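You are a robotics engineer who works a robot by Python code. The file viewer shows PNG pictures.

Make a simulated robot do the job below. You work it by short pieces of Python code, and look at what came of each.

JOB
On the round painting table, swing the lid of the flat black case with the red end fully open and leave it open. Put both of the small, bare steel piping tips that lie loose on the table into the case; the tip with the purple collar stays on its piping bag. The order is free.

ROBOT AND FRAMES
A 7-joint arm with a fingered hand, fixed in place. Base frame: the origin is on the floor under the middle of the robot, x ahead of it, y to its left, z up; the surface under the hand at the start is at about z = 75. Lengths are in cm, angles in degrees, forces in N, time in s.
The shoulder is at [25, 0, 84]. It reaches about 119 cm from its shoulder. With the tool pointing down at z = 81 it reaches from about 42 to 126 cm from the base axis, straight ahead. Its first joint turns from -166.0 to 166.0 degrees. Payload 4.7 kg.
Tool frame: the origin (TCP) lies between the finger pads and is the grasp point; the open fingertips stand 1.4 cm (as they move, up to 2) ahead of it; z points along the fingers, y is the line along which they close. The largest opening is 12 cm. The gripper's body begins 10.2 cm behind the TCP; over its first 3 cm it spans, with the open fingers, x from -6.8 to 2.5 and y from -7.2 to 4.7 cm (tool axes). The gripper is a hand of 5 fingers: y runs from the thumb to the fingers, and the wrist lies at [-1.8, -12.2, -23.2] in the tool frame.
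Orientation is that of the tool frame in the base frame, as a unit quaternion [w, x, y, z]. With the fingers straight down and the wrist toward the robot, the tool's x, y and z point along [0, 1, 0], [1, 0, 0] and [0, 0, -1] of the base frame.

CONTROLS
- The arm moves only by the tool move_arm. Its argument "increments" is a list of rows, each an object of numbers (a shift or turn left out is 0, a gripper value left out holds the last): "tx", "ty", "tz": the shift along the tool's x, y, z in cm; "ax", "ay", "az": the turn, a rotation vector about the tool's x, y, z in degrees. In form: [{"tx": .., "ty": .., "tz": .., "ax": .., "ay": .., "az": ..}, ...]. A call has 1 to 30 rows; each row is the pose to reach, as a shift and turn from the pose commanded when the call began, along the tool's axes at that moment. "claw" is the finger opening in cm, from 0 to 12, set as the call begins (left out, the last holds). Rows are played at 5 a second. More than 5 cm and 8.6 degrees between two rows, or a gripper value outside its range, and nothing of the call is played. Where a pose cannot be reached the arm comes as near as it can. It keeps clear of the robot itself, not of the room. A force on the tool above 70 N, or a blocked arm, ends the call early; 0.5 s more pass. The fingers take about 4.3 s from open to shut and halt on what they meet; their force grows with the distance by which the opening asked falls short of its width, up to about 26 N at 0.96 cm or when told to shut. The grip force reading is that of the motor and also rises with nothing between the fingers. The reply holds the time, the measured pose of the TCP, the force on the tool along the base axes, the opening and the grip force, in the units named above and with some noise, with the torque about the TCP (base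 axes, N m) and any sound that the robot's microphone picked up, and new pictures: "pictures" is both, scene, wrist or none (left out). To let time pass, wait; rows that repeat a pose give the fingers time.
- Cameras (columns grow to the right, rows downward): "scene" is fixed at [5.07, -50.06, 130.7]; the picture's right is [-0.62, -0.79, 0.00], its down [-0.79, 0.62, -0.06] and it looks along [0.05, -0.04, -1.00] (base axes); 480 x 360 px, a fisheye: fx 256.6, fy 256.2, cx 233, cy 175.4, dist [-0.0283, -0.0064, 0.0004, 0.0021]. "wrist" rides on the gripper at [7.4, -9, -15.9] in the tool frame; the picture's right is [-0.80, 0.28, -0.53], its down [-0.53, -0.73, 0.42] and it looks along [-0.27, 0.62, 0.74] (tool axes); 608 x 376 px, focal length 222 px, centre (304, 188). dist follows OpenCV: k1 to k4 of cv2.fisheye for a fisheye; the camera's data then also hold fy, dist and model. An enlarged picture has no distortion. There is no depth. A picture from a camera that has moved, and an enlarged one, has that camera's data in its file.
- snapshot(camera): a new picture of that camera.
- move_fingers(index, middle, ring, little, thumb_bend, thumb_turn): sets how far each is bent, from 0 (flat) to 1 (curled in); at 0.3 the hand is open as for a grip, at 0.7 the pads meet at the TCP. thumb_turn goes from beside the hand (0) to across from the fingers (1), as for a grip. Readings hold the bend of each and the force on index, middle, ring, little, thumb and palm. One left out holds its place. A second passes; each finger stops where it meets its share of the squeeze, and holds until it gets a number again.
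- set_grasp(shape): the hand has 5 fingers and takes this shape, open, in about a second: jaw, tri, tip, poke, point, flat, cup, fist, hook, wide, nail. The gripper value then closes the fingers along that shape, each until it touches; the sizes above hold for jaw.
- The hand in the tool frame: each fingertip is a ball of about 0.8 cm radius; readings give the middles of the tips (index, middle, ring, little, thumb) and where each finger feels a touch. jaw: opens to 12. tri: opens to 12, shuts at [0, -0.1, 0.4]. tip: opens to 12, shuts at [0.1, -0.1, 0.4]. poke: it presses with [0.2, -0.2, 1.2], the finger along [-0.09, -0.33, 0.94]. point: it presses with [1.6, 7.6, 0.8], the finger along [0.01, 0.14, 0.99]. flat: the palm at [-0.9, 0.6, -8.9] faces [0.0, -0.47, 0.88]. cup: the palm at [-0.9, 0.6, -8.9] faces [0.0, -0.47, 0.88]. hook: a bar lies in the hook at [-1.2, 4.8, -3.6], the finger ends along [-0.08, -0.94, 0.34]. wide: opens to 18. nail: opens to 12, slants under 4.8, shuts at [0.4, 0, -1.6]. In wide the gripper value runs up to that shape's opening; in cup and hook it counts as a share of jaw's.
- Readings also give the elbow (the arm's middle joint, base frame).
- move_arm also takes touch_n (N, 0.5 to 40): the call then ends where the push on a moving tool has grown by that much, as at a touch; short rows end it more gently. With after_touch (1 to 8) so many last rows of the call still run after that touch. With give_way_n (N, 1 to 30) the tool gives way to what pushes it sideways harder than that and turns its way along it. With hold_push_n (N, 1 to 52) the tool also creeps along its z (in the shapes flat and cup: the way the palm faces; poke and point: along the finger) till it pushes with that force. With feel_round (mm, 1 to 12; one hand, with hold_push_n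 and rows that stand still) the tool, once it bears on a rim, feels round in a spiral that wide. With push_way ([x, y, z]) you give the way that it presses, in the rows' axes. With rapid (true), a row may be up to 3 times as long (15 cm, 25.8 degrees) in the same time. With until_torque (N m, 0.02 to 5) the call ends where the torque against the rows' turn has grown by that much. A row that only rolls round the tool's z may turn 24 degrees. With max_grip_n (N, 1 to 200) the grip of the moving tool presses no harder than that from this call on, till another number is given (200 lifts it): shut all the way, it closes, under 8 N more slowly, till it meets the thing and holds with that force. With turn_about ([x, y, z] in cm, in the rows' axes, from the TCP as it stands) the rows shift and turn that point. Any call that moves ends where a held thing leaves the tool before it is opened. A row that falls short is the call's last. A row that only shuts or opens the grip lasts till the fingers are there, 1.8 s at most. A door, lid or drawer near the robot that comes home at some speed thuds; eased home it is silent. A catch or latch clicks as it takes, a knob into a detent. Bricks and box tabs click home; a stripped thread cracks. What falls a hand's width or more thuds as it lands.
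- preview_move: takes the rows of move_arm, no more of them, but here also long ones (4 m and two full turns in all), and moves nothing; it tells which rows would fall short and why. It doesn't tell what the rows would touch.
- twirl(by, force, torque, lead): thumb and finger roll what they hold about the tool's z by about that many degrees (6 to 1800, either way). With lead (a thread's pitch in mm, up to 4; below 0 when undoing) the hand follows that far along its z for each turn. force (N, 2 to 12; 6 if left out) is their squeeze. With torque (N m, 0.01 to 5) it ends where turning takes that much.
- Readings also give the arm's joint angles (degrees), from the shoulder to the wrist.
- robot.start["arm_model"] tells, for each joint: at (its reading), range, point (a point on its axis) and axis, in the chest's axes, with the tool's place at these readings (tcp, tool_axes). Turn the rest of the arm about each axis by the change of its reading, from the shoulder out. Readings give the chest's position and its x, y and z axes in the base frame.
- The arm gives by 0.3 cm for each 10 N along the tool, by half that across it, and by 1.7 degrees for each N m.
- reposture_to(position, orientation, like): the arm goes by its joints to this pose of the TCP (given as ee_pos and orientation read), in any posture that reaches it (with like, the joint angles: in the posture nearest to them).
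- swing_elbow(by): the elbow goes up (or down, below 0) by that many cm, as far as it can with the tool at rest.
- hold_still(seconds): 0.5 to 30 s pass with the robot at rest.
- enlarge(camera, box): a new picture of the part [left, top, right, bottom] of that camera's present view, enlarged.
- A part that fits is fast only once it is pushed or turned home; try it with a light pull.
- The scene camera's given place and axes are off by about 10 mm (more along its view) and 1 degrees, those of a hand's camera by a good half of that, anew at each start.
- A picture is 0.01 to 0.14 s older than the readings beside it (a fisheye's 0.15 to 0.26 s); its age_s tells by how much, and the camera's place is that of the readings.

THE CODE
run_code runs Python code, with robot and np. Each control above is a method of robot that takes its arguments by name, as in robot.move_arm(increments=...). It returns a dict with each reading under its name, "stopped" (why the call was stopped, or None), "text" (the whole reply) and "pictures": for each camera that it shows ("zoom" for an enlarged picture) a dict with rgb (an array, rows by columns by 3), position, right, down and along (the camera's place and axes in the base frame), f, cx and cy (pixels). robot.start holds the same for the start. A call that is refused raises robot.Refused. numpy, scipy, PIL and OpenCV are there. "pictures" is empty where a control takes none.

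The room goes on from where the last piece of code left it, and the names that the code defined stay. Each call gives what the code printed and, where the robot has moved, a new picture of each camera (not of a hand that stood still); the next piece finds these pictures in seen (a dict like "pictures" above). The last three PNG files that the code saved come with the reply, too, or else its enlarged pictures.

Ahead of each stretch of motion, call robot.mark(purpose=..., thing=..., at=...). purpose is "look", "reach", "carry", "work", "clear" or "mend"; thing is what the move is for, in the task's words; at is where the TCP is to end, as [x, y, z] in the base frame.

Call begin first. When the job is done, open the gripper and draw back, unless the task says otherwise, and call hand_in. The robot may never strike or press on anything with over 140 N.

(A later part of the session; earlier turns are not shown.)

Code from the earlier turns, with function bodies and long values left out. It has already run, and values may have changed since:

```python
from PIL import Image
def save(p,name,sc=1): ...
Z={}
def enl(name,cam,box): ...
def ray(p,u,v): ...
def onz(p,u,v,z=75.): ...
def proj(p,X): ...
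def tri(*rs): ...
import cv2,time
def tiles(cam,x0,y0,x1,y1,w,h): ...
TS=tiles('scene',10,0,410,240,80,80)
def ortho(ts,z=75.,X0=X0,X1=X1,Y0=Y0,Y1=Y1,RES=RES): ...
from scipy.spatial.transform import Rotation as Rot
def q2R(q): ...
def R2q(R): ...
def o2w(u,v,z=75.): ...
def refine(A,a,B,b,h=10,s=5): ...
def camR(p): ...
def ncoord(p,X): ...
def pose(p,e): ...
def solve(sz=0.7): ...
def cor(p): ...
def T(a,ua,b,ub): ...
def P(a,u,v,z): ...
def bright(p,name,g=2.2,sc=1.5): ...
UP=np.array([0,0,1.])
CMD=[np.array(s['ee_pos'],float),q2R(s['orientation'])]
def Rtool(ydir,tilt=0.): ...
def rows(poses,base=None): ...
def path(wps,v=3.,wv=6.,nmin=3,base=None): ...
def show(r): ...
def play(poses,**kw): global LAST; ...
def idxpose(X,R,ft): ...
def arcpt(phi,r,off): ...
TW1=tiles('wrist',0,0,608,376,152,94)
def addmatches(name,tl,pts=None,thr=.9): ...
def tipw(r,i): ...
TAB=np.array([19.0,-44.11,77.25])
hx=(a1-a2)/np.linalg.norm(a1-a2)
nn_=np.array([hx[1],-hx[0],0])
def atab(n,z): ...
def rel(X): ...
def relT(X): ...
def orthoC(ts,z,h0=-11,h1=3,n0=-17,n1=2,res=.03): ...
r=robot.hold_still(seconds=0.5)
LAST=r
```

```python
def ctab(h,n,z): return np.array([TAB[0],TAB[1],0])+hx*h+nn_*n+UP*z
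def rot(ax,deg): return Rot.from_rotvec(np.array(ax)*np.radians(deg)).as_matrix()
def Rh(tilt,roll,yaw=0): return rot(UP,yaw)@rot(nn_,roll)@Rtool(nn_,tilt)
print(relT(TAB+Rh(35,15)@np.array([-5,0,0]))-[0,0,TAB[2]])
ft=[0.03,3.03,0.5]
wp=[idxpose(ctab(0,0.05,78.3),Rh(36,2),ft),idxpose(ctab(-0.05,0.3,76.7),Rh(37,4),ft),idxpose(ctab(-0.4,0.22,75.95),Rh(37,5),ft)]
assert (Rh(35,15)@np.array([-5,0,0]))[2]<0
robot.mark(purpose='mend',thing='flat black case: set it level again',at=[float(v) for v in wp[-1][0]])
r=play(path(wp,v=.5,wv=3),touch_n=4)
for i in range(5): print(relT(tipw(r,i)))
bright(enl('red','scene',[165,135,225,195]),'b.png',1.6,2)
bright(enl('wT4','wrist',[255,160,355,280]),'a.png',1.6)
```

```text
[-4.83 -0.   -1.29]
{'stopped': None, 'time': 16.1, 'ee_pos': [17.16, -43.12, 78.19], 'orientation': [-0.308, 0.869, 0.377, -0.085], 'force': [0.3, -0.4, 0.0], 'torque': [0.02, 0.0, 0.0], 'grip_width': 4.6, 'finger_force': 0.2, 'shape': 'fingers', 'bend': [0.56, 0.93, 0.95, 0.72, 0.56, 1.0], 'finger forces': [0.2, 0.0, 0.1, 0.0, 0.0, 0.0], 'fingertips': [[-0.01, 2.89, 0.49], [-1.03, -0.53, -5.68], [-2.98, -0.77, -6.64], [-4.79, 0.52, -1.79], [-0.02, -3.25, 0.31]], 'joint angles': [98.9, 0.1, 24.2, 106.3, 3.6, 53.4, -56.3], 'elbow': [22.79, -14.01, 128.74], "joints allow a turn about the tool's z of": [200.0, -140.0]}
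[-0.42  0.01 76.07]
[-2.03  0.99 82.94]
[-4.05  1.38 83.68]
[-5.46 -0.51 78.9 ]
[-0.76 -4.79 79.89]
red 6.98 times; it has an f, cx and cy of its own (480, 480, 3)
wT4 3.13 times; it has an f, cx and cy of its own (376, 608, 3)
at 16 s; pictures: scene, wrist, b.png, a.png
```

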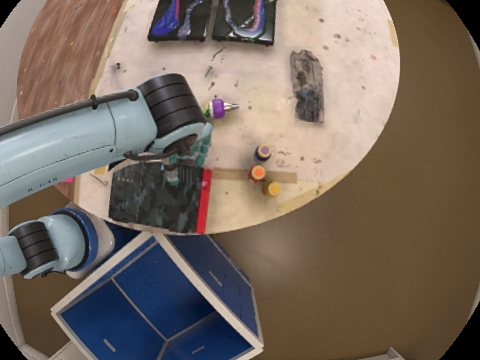

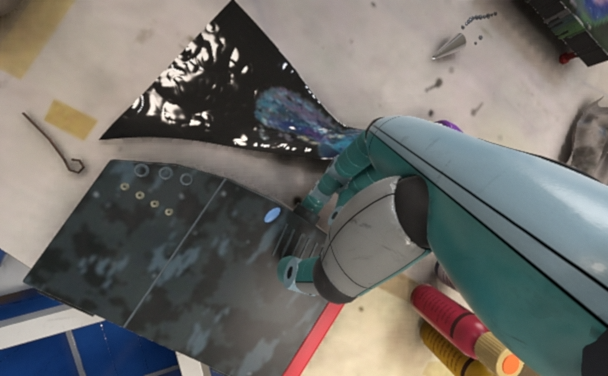

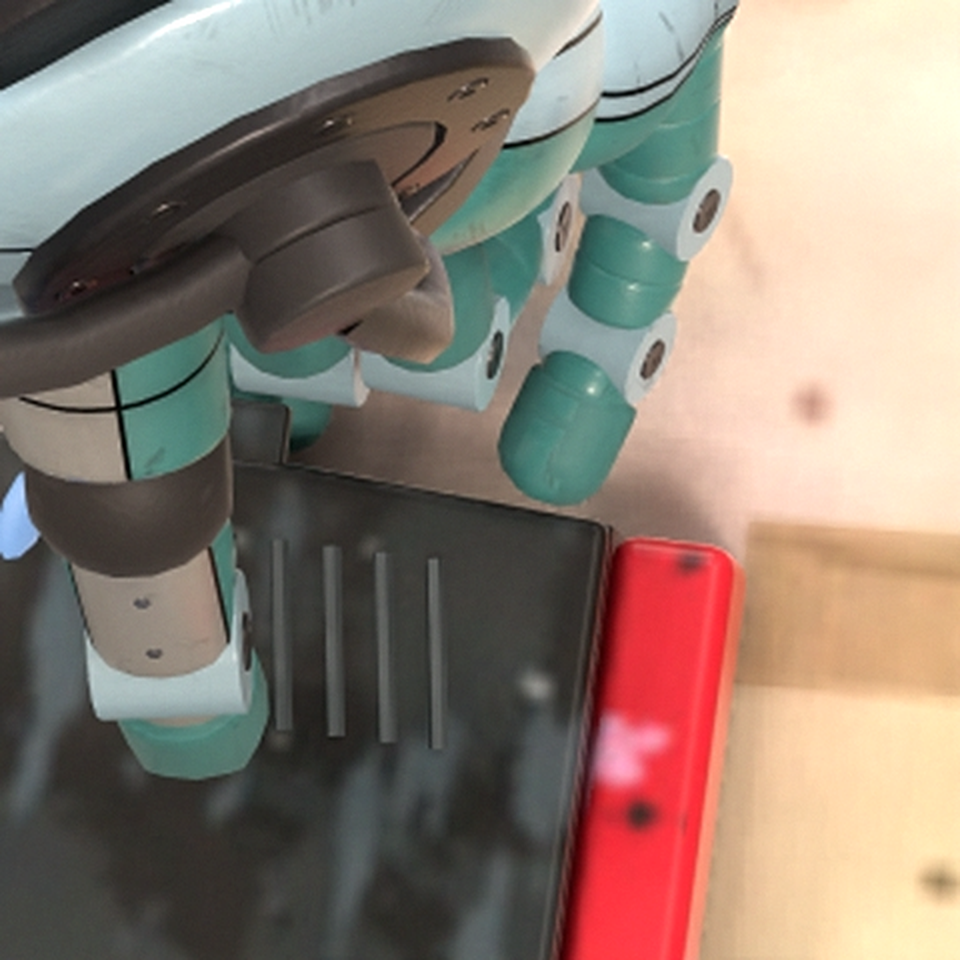

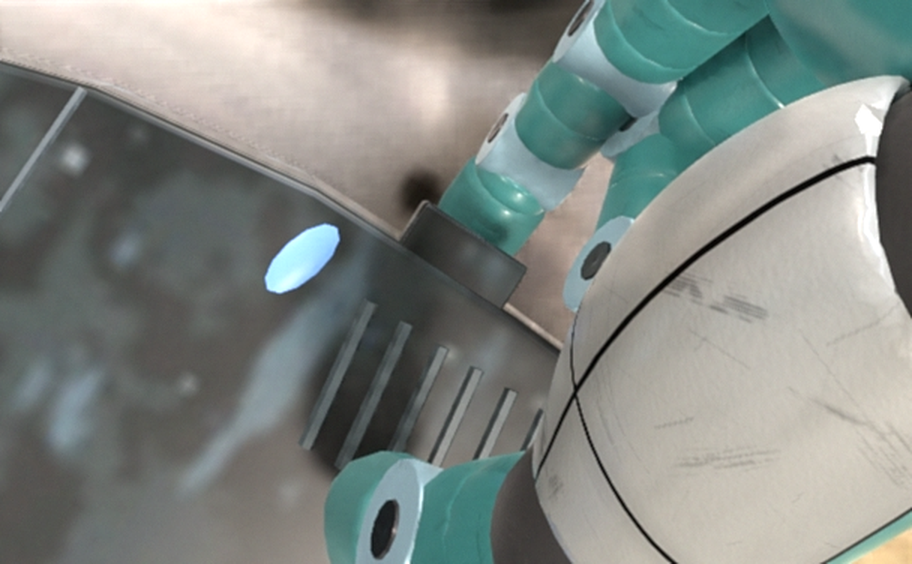

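```python
def Rg(head,tilt,roll):
    yh=hx*np.cos(np.radians(head))+nn_*np.sin(np.radians(head))
    return rot(yh,roll)@Rtool(yh,tilt)
Rn=Rg(25,14,10);print(Rn[:,2]@nn_,(Rn@[-5,0,0])[2])
ft=LAST['fingertips'][0]
wp=[idxpose(ctab(-0.2,1.25,76.6),Rh(35,2),ft),idxpose(ctab(0.5,1.7,78.8),Rh(30,2,10),ft),idxpose(ctab(3.2,2.4,79.3),Rn,ft)]
ps=path(wp,v=1.2,wv=6);print(len(ps))
for p,R in ps[::2]: print([relT(p+R@np.array(LAST['fingertips'][i])) for i in (0,3,4)])
print(robot.preview_move(increments=rows(ps))['text'])
```

```text
-0.2549444867664596 -0.868240888334652
16
[array([-0.39,  0.38, 76.11]), array([-5.41, -0.16, 78.97]), array([-0.7 , -4.44, 79.9 ])]
[array([-0.04,  1.37, 76.98]), array([-4.95,  0.85, 80.02]), array([-0.35, -3.61, 80.56])]
[array([ 0.67,  1.76, 78.82]), array([-4.33,  1.89, 81.75]), array([-0.6 , -3.34, 82.  ])]
[array([ 1.43,  2.  , 78.93]), array([-3.63,  3.  , 81.57]), array([-0.96, -2.85, 81.85])]
[array([ 2.09,  2.18, 79.05]), array([-2.86,  4.05, 81.44]), array([-1.34, -2.19, 81.67])]
[array([ 2.62,  2.31, 79.16]), array([-2.03,  5.02, 81.34]), array([-1.71, -1.41, 81.44])]
[array([ 3.01,  2.38, 79.25]), array([-1.18,  5.86, 81.26]), array([-2.06, -0.52, 81.16])]
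[array([ 3.18,  2.4 , 79.3 ]), array([-0.66,  6.3 , 81.22]), array([-2.26,  0.08, 80.96])]
every row is in reach
fingertips at the last pose, as now bent (base frame): [[23.0, -43.5, 79.4], [22.0, -46.1, 86.0], [22.7, -48.2, 86.5], [23.2, -48.9, 81.3], [17.5, -45.8, 80.9]]
at 16 s; pictures: scene, wrist
```

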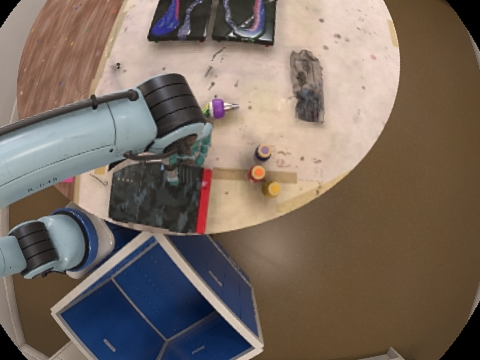

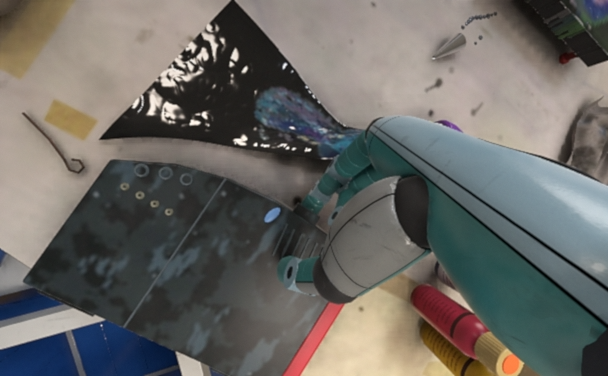

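```python
robot.mark(purpose='mend',thing='flat black case: thumb to the red end, index to the tab',at=[float(v) for v in ps[-1][0]])
r=play(ps)
r=robot.move_fingers(index=0.72,thumb_bend=0.21,little=0.94);show(r);LAST=r
for i in range(5): print(relT(tipw(r,i)))
```

```text
{'stopped': None, 'time': 19.8, 'ee_pos': [20.53, -44.72, 80.47], 'orientation': [-0.14, 0.558, 0.817, -0.049], 'force': [-1.2, -0.8, -0.4], 'torque': [-0.01, -0.01, 0.0], 'grip_width': 4.6, 'finger_force': 0.1, 'shape': 'fingers', 'bend': [0.56, 0.93, 0.95, 0.72, 0.56, 1.0], 'finger forces': [0.1, 0.0, 0.0, 0.0, 0.0, 0.0], 'fingertips': [[-0.01, 2.89, 0.49], [-1.03, -0.53, -5.68], [-2.98, -0.77, -6.64], [-4.83, 0.59, -1.71], [-0.02, -3.25, 0.31]], 'joint angles': [98.9, 3.6, 23.1, 100.7, 16.1, 73.3, -124.5], 'elbow': [22.59, -15.9, 128.23], "joints allow a turn about the tool's z of": [80.0, -70.0]}
{'stopped': None, 'time': 21.3, 'ee_pos': [20.52, -44.71, 80.44], 'orientation': [-0.14, 0.558, 0.817, -0.049], 'force': [-0.2, -0.5, 0.0], 'mean force': [-0.04, -0.08, -0.06], 'torque': [0.0, 0.01, 0.02], 'grip_width': 6.56, 'finger_force': 0.1, 'shape': 'fingers', 'bend': [0.72, 0.93, 0.95, 0.83, 0.34, 1.0], 'finger forces': [0.0, 0.0, 0.1, 0.1, 0.0, 0.0], 'fingertips': [[0.68, 0.31, 0.1], [-1.06, -0.38, -5.67], [-2.98, -0.89, -6.55], [-3.8, -1.9, -3.73], [-0.67, -7.52, -0.14]], 'joint angles': [99.0, 3.6, 23.1, 100.7, 16.1, 73.3, -124.5], 'elbow': [22.59, -15.9, 128.23]}
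[ 1.19  0.99 80.39]
[ 0.68  3.75 85.77]
[-0.45  5.49 86.39]
[-2.11  5.13 83.79]
[-6.36 -0.68 82.23]
at 21 s; pictures: scene, wrist
```

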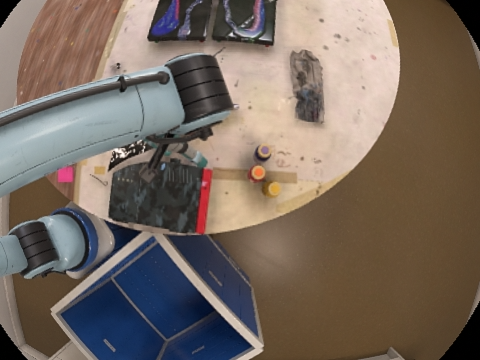

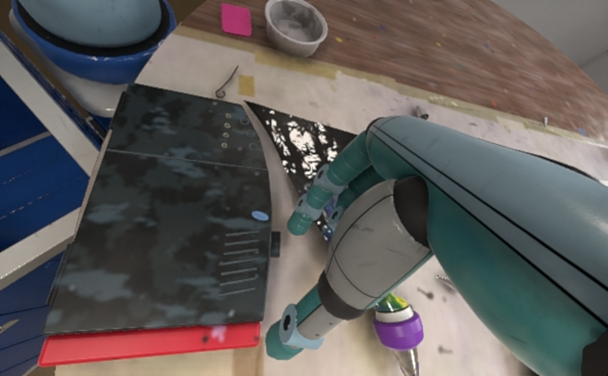

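```python
r=robot.hold_still(seconds=1.0);show(r);LAST=r
for i in range(5): print(relT(tipw(r,i)))
enl('w7','wrist',[170,190,370,376]);enl('s7','scene',[160,135,225,200])
Image.fromarray(np.hstack([orthoC([Z['s7']],77.6,n0=-9,n1=4),orthoC([Z['w7']],77.6,n0=-9,n1=4)])).save('a.png')
bright(Z['w7'],'b.png',1.5,2);bright(Z['s7'],'c.png',1.5,1.5)
```

```text
{'stopped': None, 'time': 22.3, 'ee_pos': [20.52, -44.71, 80.44], 'orientation': [-0.14, 0.558, 0.817, -0.049], 'force': [0.3, 0.6, 0.2], 'mean force': [0.1, -0.26, 0.02], 'torque': [0.01, 0.01, 0.0], 'grip_width': 6.55, 'finger_force': 0.1, 'shape': 'fingers', 'bend': [0.72, 0.93, 0.95, 0.87, 0.34, 1.0], 'finger forces': [0.0, 0.1, 0.1, 0.0, 0.0, 0.0], 'fingertips': [[0.68, 0.31, 0.1], [-1.06, -0.38, -5.67], [-2.98, -0.89, -6.55], [-3.9, -2.1, -4.93], [-0.67, -7.52, -0.14]], 'joint angles': [99.0, 3.6, 23.1, 100.7, 16.1, 73.3, -124.5], 'elbow': [22.59, -15.9, 128.23]}
[ 1.19  0.99 80.39]
[ 0.68  3.75 85.77]
[-0.45  5.49 86.39]
[-2.16  5.45 84.97]
[-6.36 -0.68 82.23]
w7 2.02 times; it has an f, cx and cy of its own (376, 608, 3)
s7 6.98 times; it has an f, cx and cy of its own (480, 480, 3)
at 22 s; pictures: scene, wrist, a.png, b.png, c.png
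```

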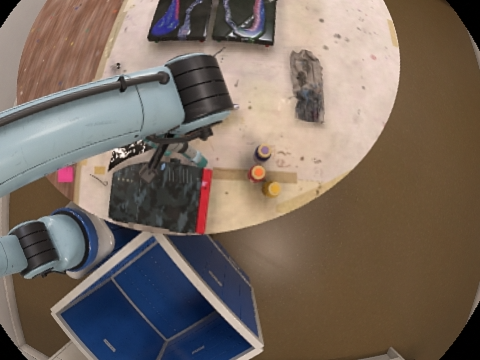

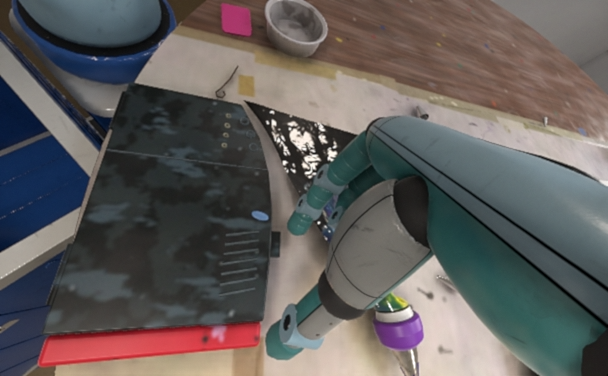

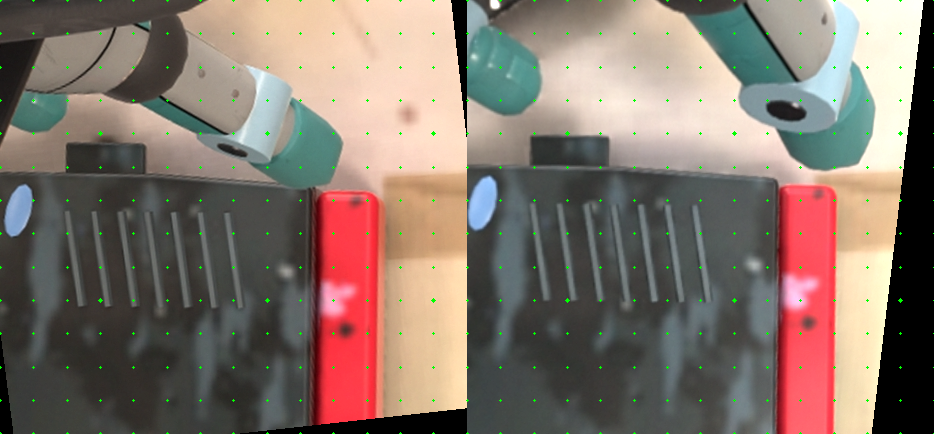

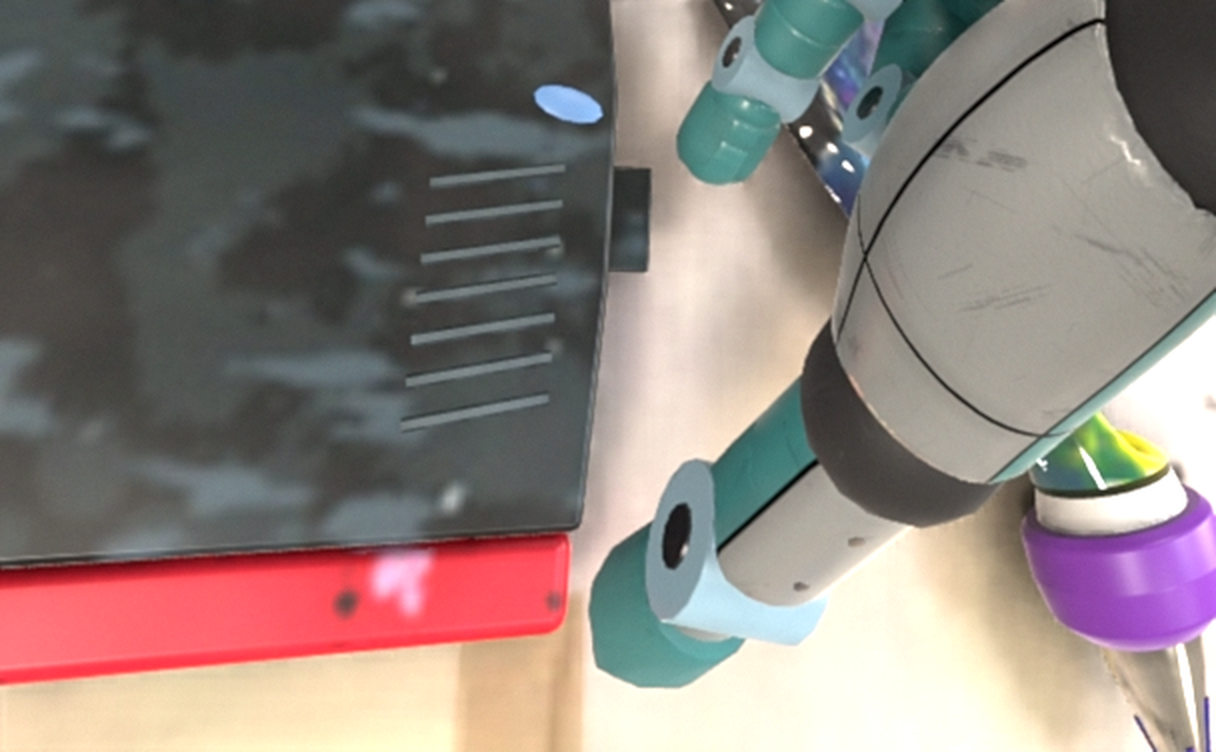

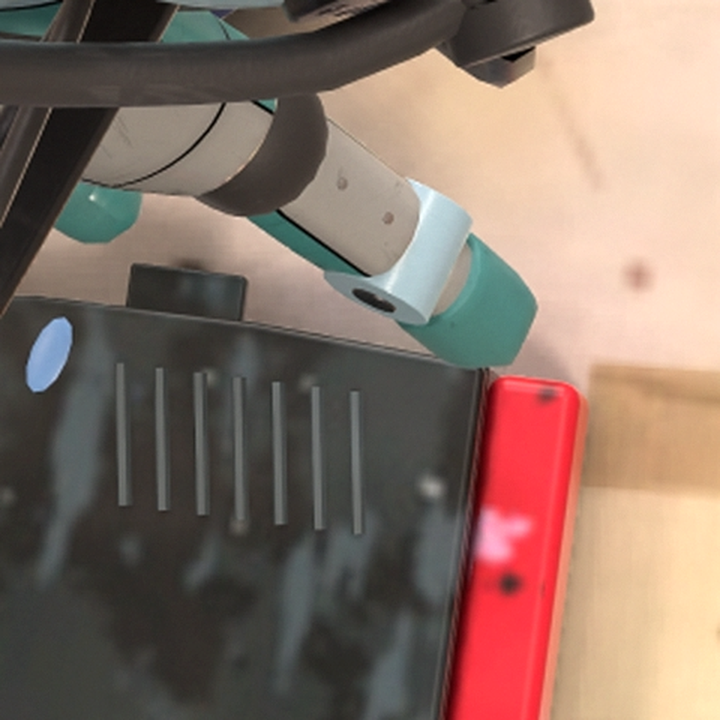

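```python
Rm=q2R(LAST['orientation']);pm=np.array(LAST['ee_pos'])
enl('w8','wrist',[275,130,385,240]);bright(Z['w8'],'a.png',1.5,2)
for uv,x in [((732,52),1.7)]:
    o,d=ray(cor(Z['w7']),uv[0]/2,uv[1]/2);o=Rm.T@(o-pm);d=Rm.T@d
    for xx in (x-.2,x,x+.2): print(o+d*(xx-o[0])/d[0])
print([proj(cor(Z['w7']),tipw(LAST,i))*2 for i in (0,4)],[proj(cor(Z['s7']),tipw(LAST,i))*1.5 for i in (0,4)])
X,e=T('s7',(374/1.5,298/1.5),'w7',(677/2,537/2));print('thumb IP disc',Rm.T@(X-pm),e)
X,e=T('s7',(510/1.5,583/1.5),'w7',(346/2,602/2));print('red spot',relT(X),e)
X,e=T('s7',(432/1.5,487/1.5),'w7',(452/2,497/2));print('lid spot',relT(X),e)
X,e=T('s7',(132/1.5,264/1.5),'w7',(651/2,168/2));print('tab',relT(X),e)
```

```text
w8 3.42 times; it has an f, cx and cy of its own (376, 608, 3)
[ 1.5   2.05 -0.51]
[ 1.7   1.65 -1.04]
[ 1.9   1.25 -1.58]
[array([724.97, 145.3 ]), array([658.54, 587.85])] [array([ 93.22, 178.01]), array([458.09, 294.37])]
thumb IP disc [ 0.56 -7.2  -2.49] [0.11 0.11]
red spot [-7.34 -5.79 77.07] [0.09 0.09]
lid spot [-5.59 -4.02 77.54] [0.11 0.11]
tab [ 0.91 -0.27 78.27] [0.13 0.13]
at 22 s; pictures: a.png
```

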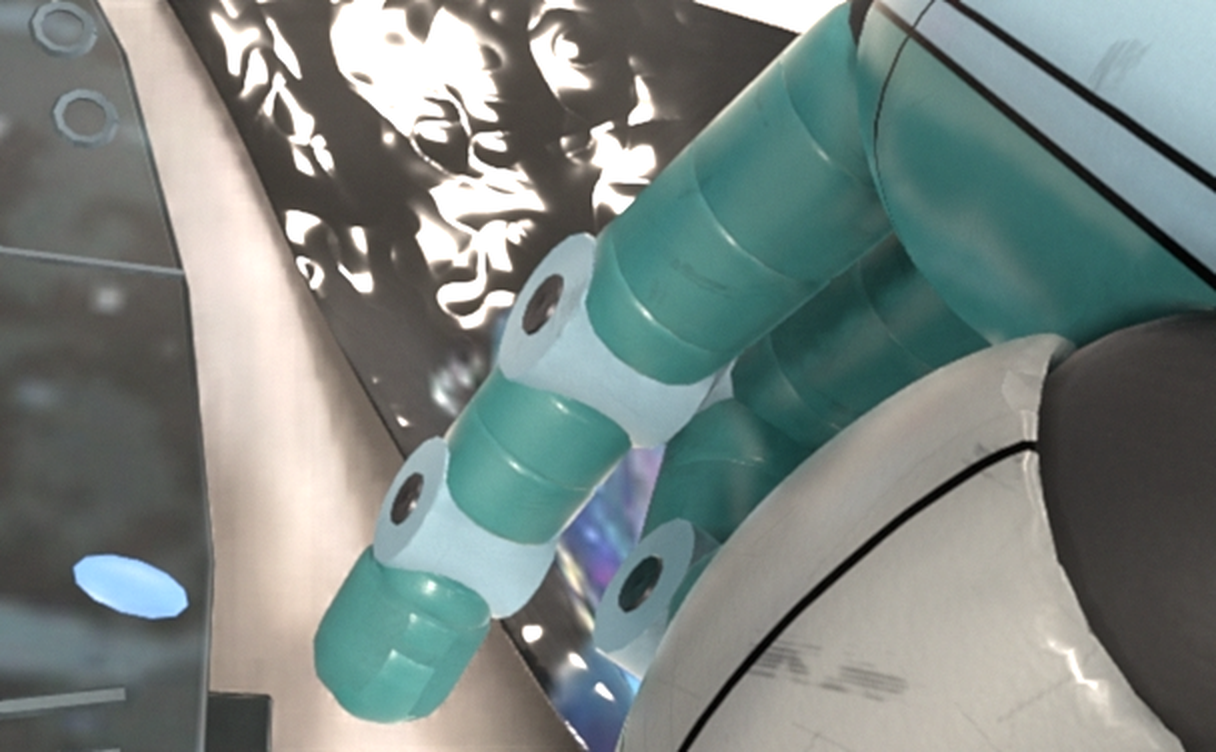

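```python
r=robot.move_fingers(thumb_bend=0.1);show(r);LAST=r
def fit2(fi,fth,Xi,Xt,lean):
    # hand pose with thumb at Xt, index toward Xi; lean: sideways lean of tool z toward the case (deg)
    d=np.array(fi)-np.array(fth);d/=np.linalg.norm(d);D=Xi-Xt;D/=np.linalg.norm(D)
    zt=np.array([0,0,1.]);zt=zt-d*(zt@d);zt/=np.linalg.norm(zt)
    Zw=-UP+D*(UP@D);Zw/=np.linalg.norm(Zw);Zw=rot(D,lean)@Zw
    R=np.stack([d,zt,np.cross(d,zt)],1);Rw=np.stack([D,Zw,np.cross(D,Zw)],1);R=Rw@R.T
    return (Xt-R@np.array(fth),R)
fi,fth=r['fingertips'][0],r['fingertips'][4];L=np.linalg.norm(np.subtract(fi,fth));print(L)
def seat(th,n,z,lean):
    h=th[0]+np.sqrt(L**2-(n-th[1])**2-(z-th[2])**2)
    return fit2(fi,fth,ctab(h,n,z),ctab(*th),lean)
p,R=seat((-7.45,-3.2,78.15),-0.15,76.15,17)
for nm,q in dict(i=fi,t=fth,dip=(.8,1.55,-1.15),pip=(1,3.2,-3.6),lpip=(-5.6,2.5,-5),ldip=(-4.6,-.5,-4),mpip=(-1.2,3.3,-3.5),rpip=(-3.3,3.2,-4),wrist=(-1.8,-12.2,-23.2)).items(): print(nm,relT(p+R@np.array(q)),p+R@np.array(q))
print(rows([(p,R)]))
```

```text
{'stopped': None, 'time': 23.8, 'ee_pos': [20.52, -44.71, 80.44], 'orientation': [-0.14, 0.558, 0.817, -0.049], 'force': [-0.5, 0.4, 0.2], 'mean force': [0.15, 0.28, 0.33], 'torque': [-0.01, -0.01, -0.02], 'grip_width': 7.56, 'finger_force': 0.0, 'shape': 'fingers', 'bend': [0.72, 0.93, 0.95, 0.93, 0.09, 1.0], 'finger forces': [0.1, 0.0, 0.0, 0.0, 0.1, 0.0], 'fingertips': [[0.68, 0.31, 0.1], [-1.06, -0.38, -5.67], [-3.04, -0.72, -6.59], [-4.03, -1.83, -6.69], [-0.81, -8.7, -0.59]], 'joint angles': [99.0, 3.6, 23.1, 100.7, 16.1, 73.3, -124.5], 'elbow': [22.59, -15.9, 128.23]}
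9.15840051537385
i [ 0.95 -0.15 76.15] [ 19.56 -43.33  76.15]
t [-7.45 -3.2  78.15] [ 11.48 -47.15  78.15]
dip [ 2.1   0.77 77.13] [ 21.02 -43.16  77.13]
pip [ 3.67  2.21 79.18] [ 23.15 -43.06  79.18]
lpip [-0.4   7.64 78.94] [ 24.15 -49.77  78.94]
ldip [-2.43  5.02 78.83] [ 20.86 -49.37  78.83]
mpip [ 2.58  4.   78.5 ] [ 23.66 -45.09  78.5 ]
rpip [ 1.39  5.81 78.45] [ 24.11 -47.21  78.45]
wrist [-10.33   3.1   99.98] [ 13.93 -53.62  99.98]
[{'tx': 0.14, 'ty': 0.28, 'tz': 4.486, 'ax': -4.34, 'ay': 6.593, 'az': 6.901}]
at 24 s; pictures: scene, wrist
```

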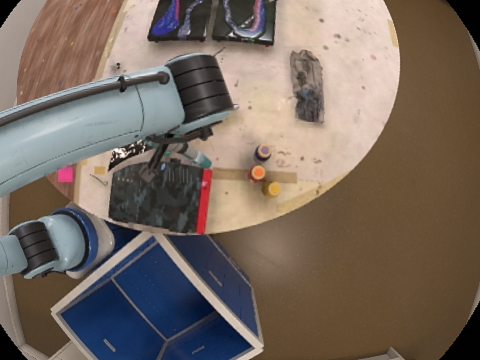

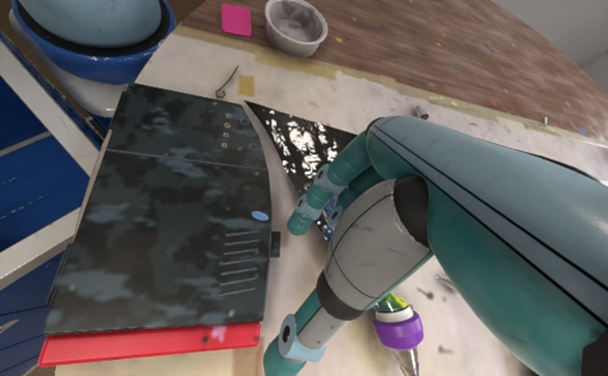

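```python
CMD[0]=(CMD[0]+np.array(LAST['ee_pos']))/2
LEAN=11
pf=seat((-7.45,-4.3,78.75),-0.12,76.1,LEAN)
wp=[(pf[0]+hx*.9+nn_*1.2+UP*1.9,pf[1]),(pf[0]+hx*.7+nn_*.9+UP*.35,pf[1]),pf,seat((-7.45,-4.3,77.8),-0.15,76.1,LEAN)]
robot.mark(purpose='reach',thing='tab and red end of the flat black case',at=[float(v) for v in wp[-1][0]])
ps=path(wp[:3],v=.6,wv=3)
ps+=[seat((-7.45,-4.3,z),-0.15,76.1,LEAN) for z in np.arange(78.6,77.75,-.12)]
r=play(ps,touch_n=3)
def rep(r):
    Rm=q2R(r['orientation']);pm=np.array(r['ee_pos'])
    for i in (0,4):
        t=(r.get('touch') or [None]*5)[i]
        print(i,relT(tipw(r,i)),None if t is None else relT(pm+Rm@np.array(t)),r['finger forces'][i])
rep(r)
enl('w7','wrist',[170,190,370,376]);enl('s7','scene',[160,135,225,200])
bright(Z['w7'],'b.png',1.5,2);bright(Z['s7'],'c.png',1.5,1.5)
```

```text
{'stopped': "stopped in row 19: the force on the tool changed by as much as was asked; the commanded pose now lies on the row's line, as far along as the tool got", 'time': 28.2, 'ee_pos': [18.76, -44.35, 76.62], 'orientation': [-0.125, 0.663, 0.738, -0.022], 'force': [-1.9, -0.7, 5.2], 'torque': [-0.2, 0.4, -0.07], 'grip_width': 7.55, 'finger_force': 4.2, 'shape': 'fingers', 'bend': [0.71, 0.93, 0.95, 0.94, 0.13, 1.0], 'finger forces': [0.8, 0.0, 0.0, 0.0, 6.1, 0.0], 'fingertips': [[0.87, 0.7, 0.31], [-1.06, -0.38, -5.67], [-3.04, -0.72, -6.59], [-4.02, -1.73, -6.8], [-1.24, -8.07, -0.51]], 'touch': [[1.37, 0.53, -0.07], None, None, None, [-1.26, -7.97, 0.35]], 'joint angles': [104.3, 4.1, 26.0, 102.5, 22.8, 66.4, -120.4], 'elbow': [20.87, -17.06, 127.5], "joints allow a turn about the tool's z of": [80.0, -80.0], 'stopped in row 19': "the force on the tool changed by as much as was asked; the commanded pose now lies on the row's line, as far along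 as the tool got"}
0 [ 0.74 -0.31 76.32] [ 0.94 -0.7  76.8 ] 0.8
4 [-7.31 -3.83 78.52] [-7.3  -3.97 77.66] 6.1
w7 2.02 times; it has an f, cx and cy of its own (376, 608, 3)
s7 6.98 times; it has an f, cx and cy of its own (480, 480, 3)
at 28 s; pictures: scene, wrist, b.png, c.png
```

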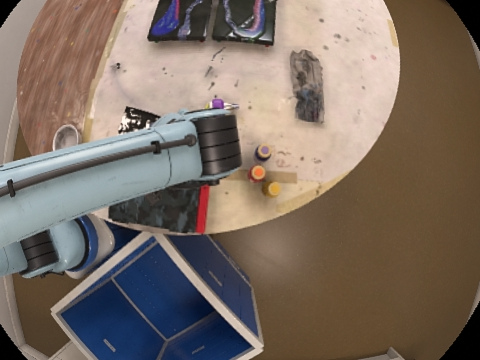

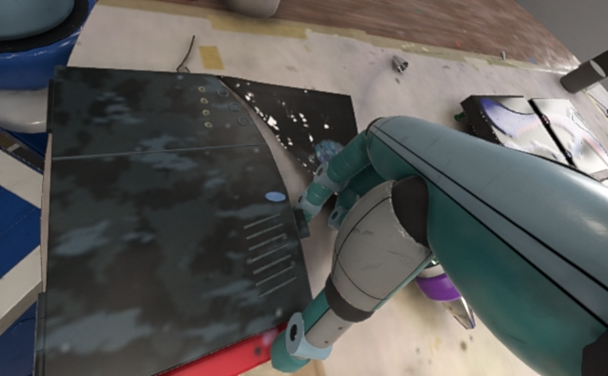

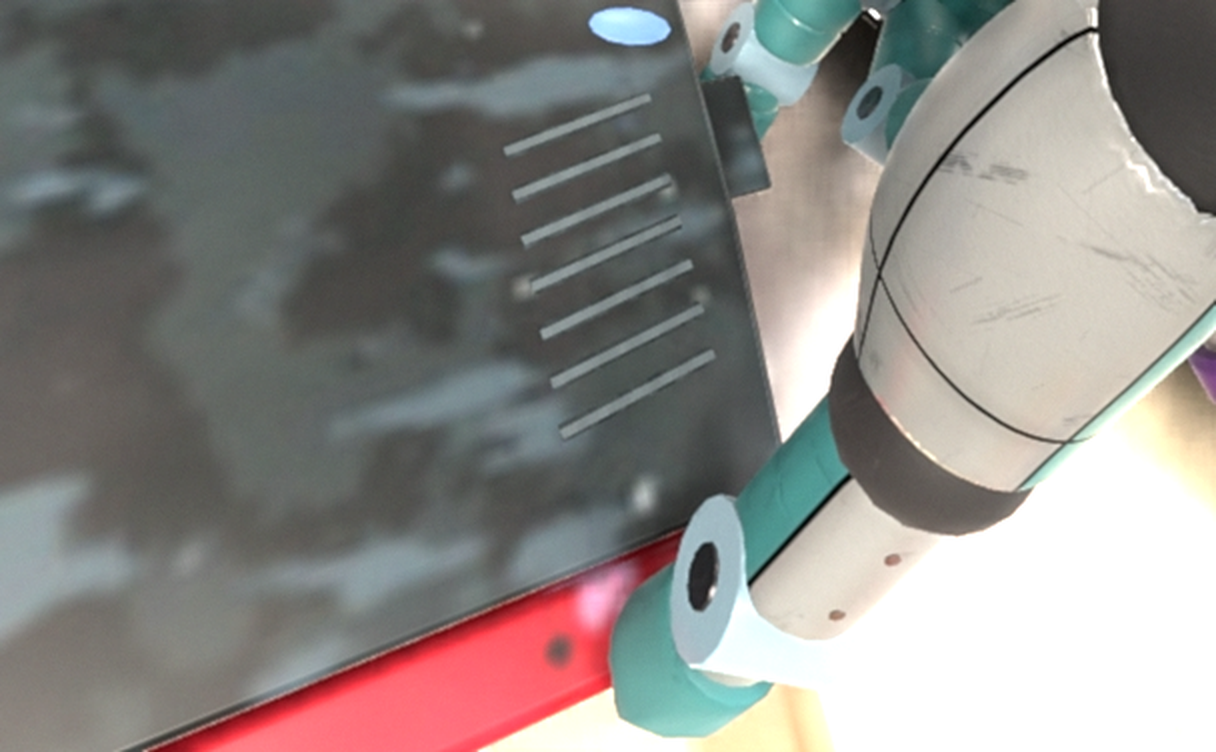

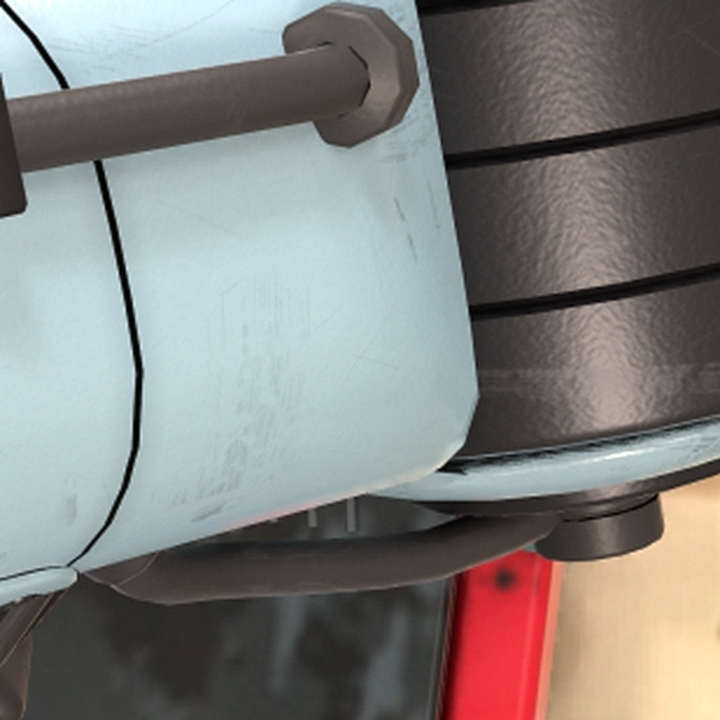

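```python
robot.mark(purpose='work',thing='lid of the flat black case',at=[float(v) for v in CMD[0]])
r=robot.move_fingers(index=0.78);show(r);LAST=r;rep(r)
enl('w7','wrist',[170,170,370,376]);enl('s7','scene',[100,160,225,245])
bright(Z['w7'],'b.png',1.5,2);bright(Z['s7'],'c.png',1.5,1.5)
```

```text
{'stopped': None, 'time': 29.7, 'ee_pos': [18.75, -44.25, 76.3], 'orientation': [-0.121, 0.661, 0.74, -0.014], 'force': [-0.2, -0.9, 0.7], 'mean force': [-0.91, 0.48, 3.88], 'torque': [-0.05, 0.09, -0.05], 'grip_width': 7.3, 'finger_force': 1.7, 'shape': 'fingers', 'bend': [0.75, 0.93, 0.95, 0.94, 0.0, 1.0], 'finger forces': [0.8, 0.0, 0.1, 0.0, 1.4, 0.1], 'fingertips': [[0.58, -0.55, -0.29], [-1.06, -0.38, -5.67], [-3.04, -0.72, -6.59], [-4.02, -1.73, -6.8], [-3.95, -7.84, -1.27]], 'touch': [[1.16, -0.45, -0.89], None, None, None, [-3.6, -7.41, -0.72]], 'joint angles': [104.7, 4.6, 26.1, 102.2, 23.5, 67.1, -121.3], 'elbow': [20.37, -17.48, 127.13]}
0 [-0.32 -0.78 76.77] [ 0.14 -1.02 77.43] 0.8
4 [-8.79 -1.52 78.32] [-8.26 -1.65 77.76] 1.4
w7 1.83 times; it has an f, cx and cy of its own (376, 608, 3)
s7 3.32 times; it has an f, cx and cy of its own (480, 480, 3)
at 30 s; pictures: scene, wrist, b.png, c.png
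```

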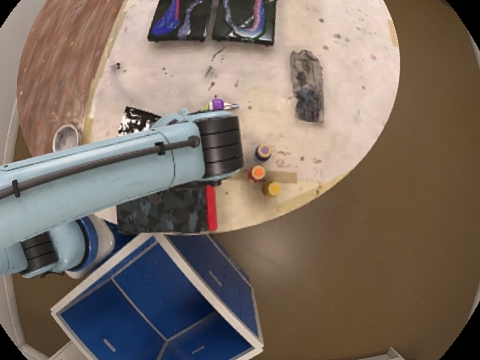

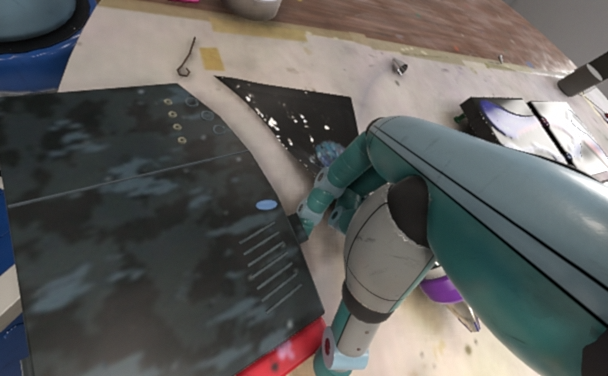

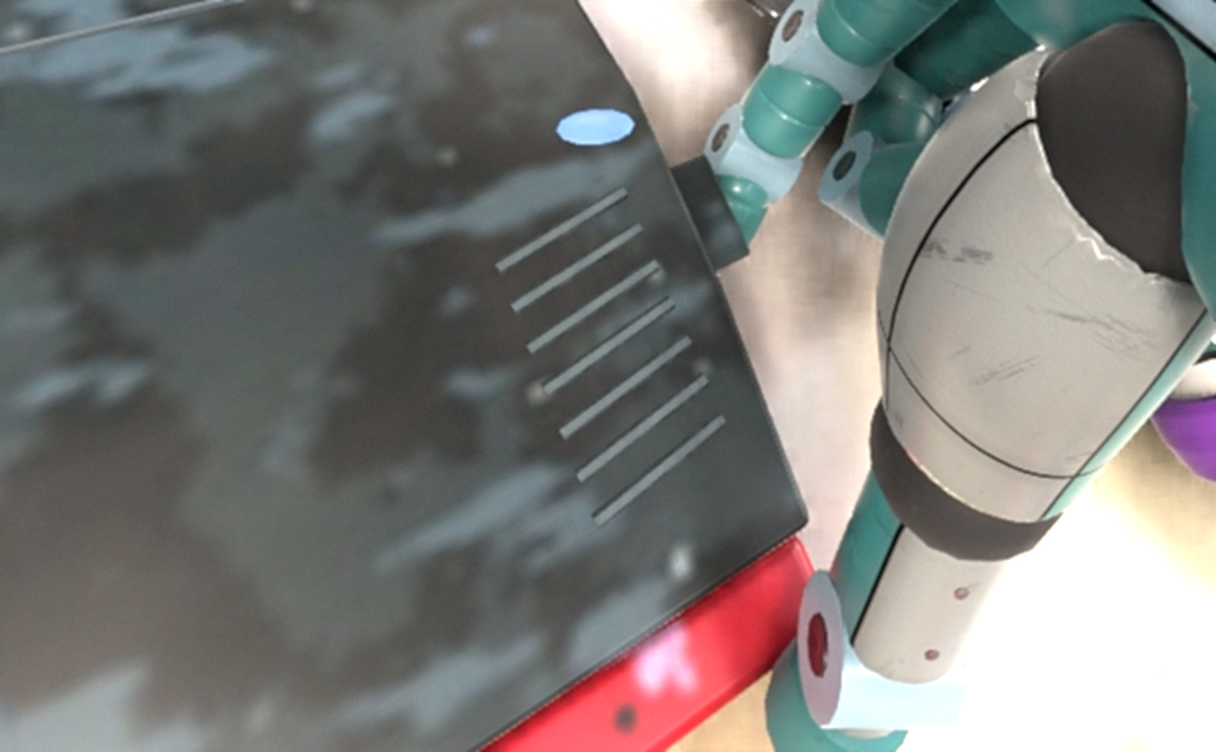

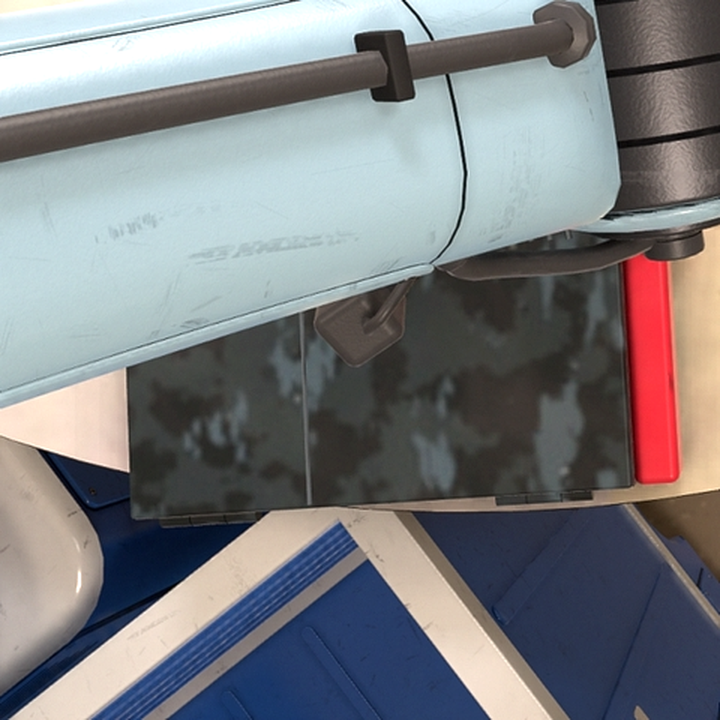

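```python
# the touch on the red end shows the table is at 75.0: refit with that
E,PTS=solve(sz=0.03);ZT=75.0
print('tab',T('tab',(137,148),'wT3',(361/1.5,215/1.5)),T('tab',(214,156),'wT3',(435/1.5,261/1.5)),T('tab',(83,208),'wT3',(265/1.5,253/1.5)))
def orthoF(ts,O,ex,ey,a0,a1,b0,b1,res=.03,grid=False,g=1.5):
    hs=np.arange(a1,a0,-res);ns=np.arange(b1,b0,-res);gh,gn=np.meshgrid(hs,ns)
    Pw=O+gh[...,None]*ex+gn[...,None]*ey
    out=np.zeros(gh.shape+(3,),np.uint8);best=np.full(gh.shape,-1.5)
    for p in ts:
        p=cor(p);d=Pw-p['position'];a=d@p['along'];u=p['cx']+p['f']*(d@p['right'])/a;v=p['cy']+p['f']*(d@p['down'])/a
        H,W=p['rgb'].shape[:2];m=np.minimum(np.minimum(u,W-1-u),np.minimum(v,H-1-v));m[a<=0]=-9
        im=cv2.remap(np.asarray(p['rgb'],np.uint8),u.astype(np.float32),v.astype(np.float32),cv2.INTER_LINEAR,borderMode=cv2.BORDER_REPLICATE)
        k=m>best;out[k]=im[k];best[k]=m[k]
    out=np.clip(out*g,0,255).astype(np.uint8)
    if grid:
      for h in range(int(a0),int(a1)+1):
        for n in range(int(b0),int(b1)+1): cv2.circle(out,(int(round((a1-h)/res)),int(round((b1-n)/res))),2 if (h%5==0 and n%5==0) else 1,(0,255,0),-1)
    return out
TW2=tiles('wrist',0,0,456,376,152,94)
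O0=np.array([TAB[0],TAB[1],78.05])
A=[orthoF(t,O0,hx,nn_,-12,17,-20,3,.05,True) for t in (TS,TW1,[Z['s7']],TW2)]
Image.fromarray(np.vstack([np.hstack(A[:2]),np.hstack(A[2:])])).save('a.png')
```

```text
[ 0.05  0.05 -0.94  0.4  -0.73  0.55] [0.28 0.67 0.03 0.25 0.12 0.27] 74.99392071702879 sd 0.011414023833604918
sig [0.16 0.11 0.21 0.2  0.12 0.17 0.2  0.07 0.07 0.19 0.13 0.16 0.03]
tab (array([ 19.72, -43.5 ,  78.  ]), array([0.01, 0.01])) (array([ 18.09, -45.12,  77.88]), array([0.04, 0.04])) (array([ 19.26, -41.08,  78.12]), array([0.03, 0.03]))
at 30 s; pictures: a.png
```

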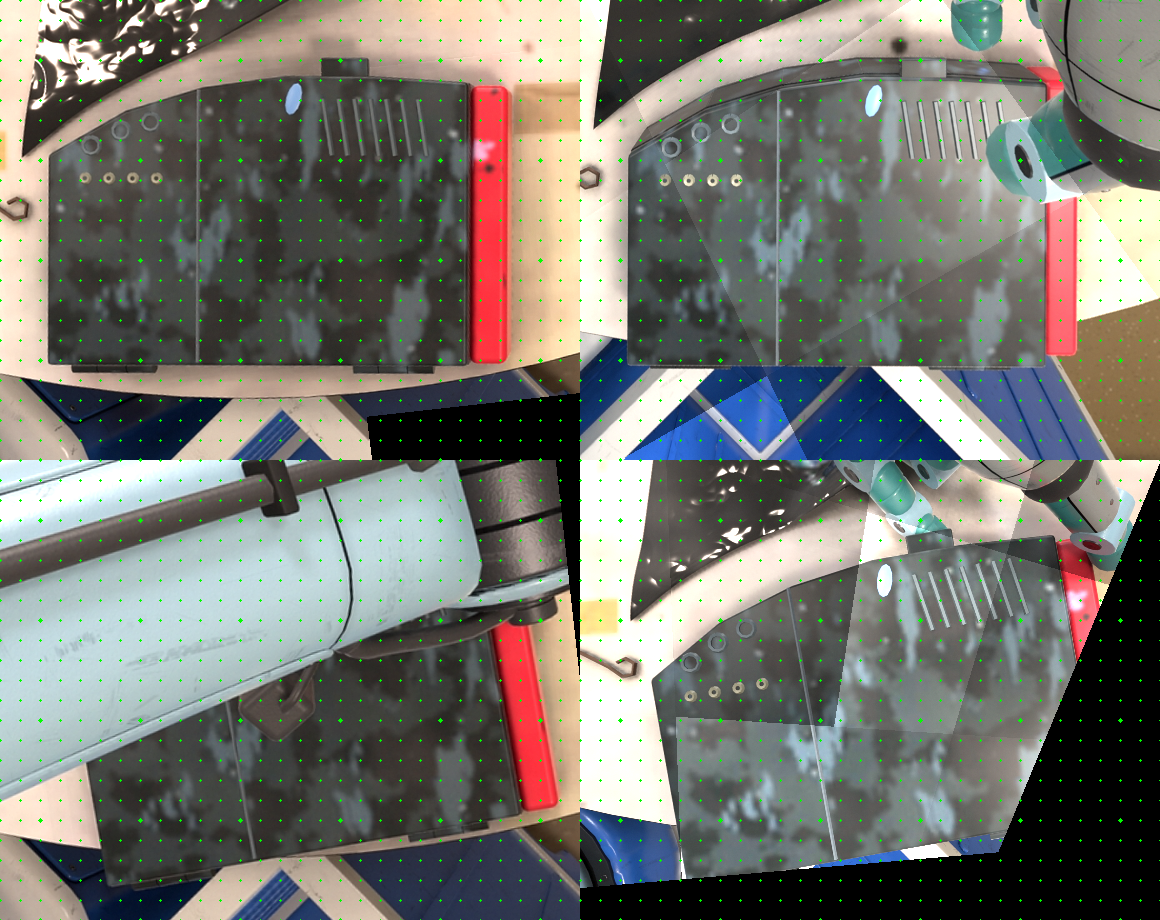

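```python
HX0,NN0,TAB0=hx.copy(),nn_.copy(),np.array([18.9,-44.31,77.65])
tabnow=ctab(-0.42,-0.55,77.65)
hx=rot(UP,9.7)@HX0;nn_=rot(UP,9.7)@NN0;TAB=tabnow
Image.fromarray(orthoF(TW2,np.array([TAB[0],TAB[1],78.05]),hx,nn_,-12,17,-17,3,.03,True)).save('a.png')
rep(LAST)
CMD[:]=[np.array(LAST['ee_pos']),q2R(LAST['orientation'])]
fi,fth=[0.65,-0.25,-0.25],[-0.81,-8.7,-0.59];L=np.linalg.norm(np.subtract(fi,fth))
pf=seat((-7.3,-3.6,80.2),0.1,76.4,11)
tgt=(pf[0]+nn_*1.5+hx*.3+UP*.5,pf[1])
print(rows([tgt]))
for q in (fi,fth,LAST['fingertips'][0],LAST['fingertips'][4],[.6,-1.1,-1.2]): print(relT(tgt[0]+tgt[1]@np.array(q)))
for nm,q in dict(pip=(1,3.2,-3.3),lpip=(-5.6,2.5,-5),mpip=(-1.2,3.0,-3.5),rpip=(-3.3,3.0,-4)).items(): print(nm,tgt[0]+tgt[1]@np.array(q),CMD[0]+CMD[1]@np.array(q))
```

```text
0 [ 0.13 -0.21 76.77] [ 0.63 -0.37 77.43] 0.8
4 [-8.09 -2.36 78.32] [-7.54 -2.41 77.76] 1.4
[{'tx': -1.507, 'ty': 0.729, 'tz': -0.595, 'ax': 15.951, 'ay': -5.469, 'az': -5.271}]
[-0.25  1.6  76.9 ]
[-7.  -2.1 80.7]
[-0.5   1.49 77.06]
[-8.34  0.94 80.63]
[-0.63  1.49 78.11]
pip [ 23.76 -43.98  78.18] [ 22.43 -43.33  79.08]
lpip [ 25.3  -50.55  79.36] [ 22.72 -50.13  79.8 ]
mpip [ 24.14 -46.17  78.23] [ 22.48 -45.54  78.96]
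rpip [ 24.81 -48.2   78.47] [ 22.79 -47.67  79.11]
at 30 s; pictures: a.png
```

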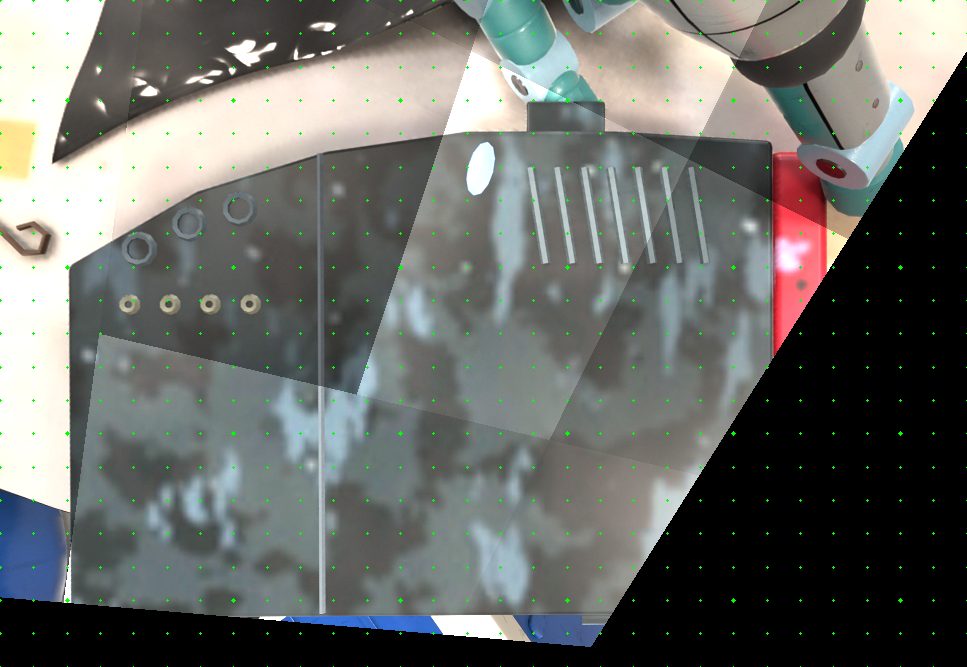

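```python
f0,f4=LAST['fingertips'][0],LAST['fingertips'][4]
Xi=tipw(LAST,0)
R1=rot(nn_,-5)@CMD[1];print(relT(Xi+R1@np.subtract(f4,f0)))
pf=seat((-7.25,-3.6,79.0),0.1,76.4,11)
wp=[idxpose(Xi+nn_*1.2+hx*.2-UP*.1,R1,f0),(pf[0]+nn_*1.3+hx*.4+UP*2.3,pf[1])]
robot.mark(purpose='mend',thing='flat black case: take a new hold on red end and tab',at=[float(v) for v in wp[-1][0]])
r=play(path(wp,v=.9,wv=4));rep(r)
r=robot.move_fingers(index=0.74,thumb_bend=0.12,thumb_turn=1.0);show(r);LAST=r;rep(r)
```

```text
[-7.92 -2.36 79.03]
{'stopped': 'stopped in row 5: the held thing left the tool; the commanded pose is now the measured one', 'time': 31.1, 'ee_pos': [20.04, -45.06, 77.5], 'orientation': [-0.134, 0.613, 0.775, -0.072], 'force': [0.1, 0.7, 0.5], 'torque': [0.0, 0.0, 0.02], 'grip_width': 5.56, 'finger_force': 0.1, 'shape': 'fingers', 'bend': [0.78, 0.93, 0.95, 0.94, 0.24, 1.0], 'finger forces': [0.0, 0.0, 0.0, 0.0, 0.0, 0.0], 'fingertips': [[0.55, -1.71, -1.07], [-1.06, -0.38, -5.67], [-3.04, -0.72, -6.59], [-4.02, -1.73, -6.8], [-4.06, -7.13, -0.89]], 'joint angles': [100.0, 2.4, 25.6, 102.9, 18.4, 64.7, -121.3], 'elbow': [22.28, -16.14, 127.83], "joints allow a turn about the tool's z of": [80.0, -80.0], 'stopped in row 5': 'the held thing left the tool; the commanded pose is now the measured one'}
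0 [-0.6   0.83 79.06] None 0.0
4 [-7.68  0.75 79.83] None 0.0
{'stopped': None, 'time': 32.1, 'ee_pos': [20.03, -45.03, 77.51], 'orientation': [-0.134, 0.613, 0.775, -0.072], 'force': [0.0, 0.6, 0.5], 'mean force': [-0.22, -0.06, 0.04], 'torque': [0.03, 0.0, 0.03], 'grip_width': 6.63, 'finger_force': 0.1, 'shape': 'fingers', 'bend': [0.74, 0.93, 0.95, 0.94, 0.21, 1.0], 'finger forces': [0.0, 0.1, 0.0, 0.0, 0.0, 0.0], 'fingertips': [[0.68, -0.26, -0.25], [-1.06, -0.38, -5.67], [-3.04, -0.72, -6.59], [-4.02, -1.73, -6.8], [-0.17, -8.28, -0.35]], 'joint angles': [100.0, 2.4, 25.6, 102.8, 18.3, 64.8, -121.2], 'elbow': [22.28, -16.14, 127.83]}
0 [ 0.46  1.39 77.9 ] None 0.0
4 [-5.95 -2.98 80.11] None 0.0
at 32 s; pictures: scene, wrist
```

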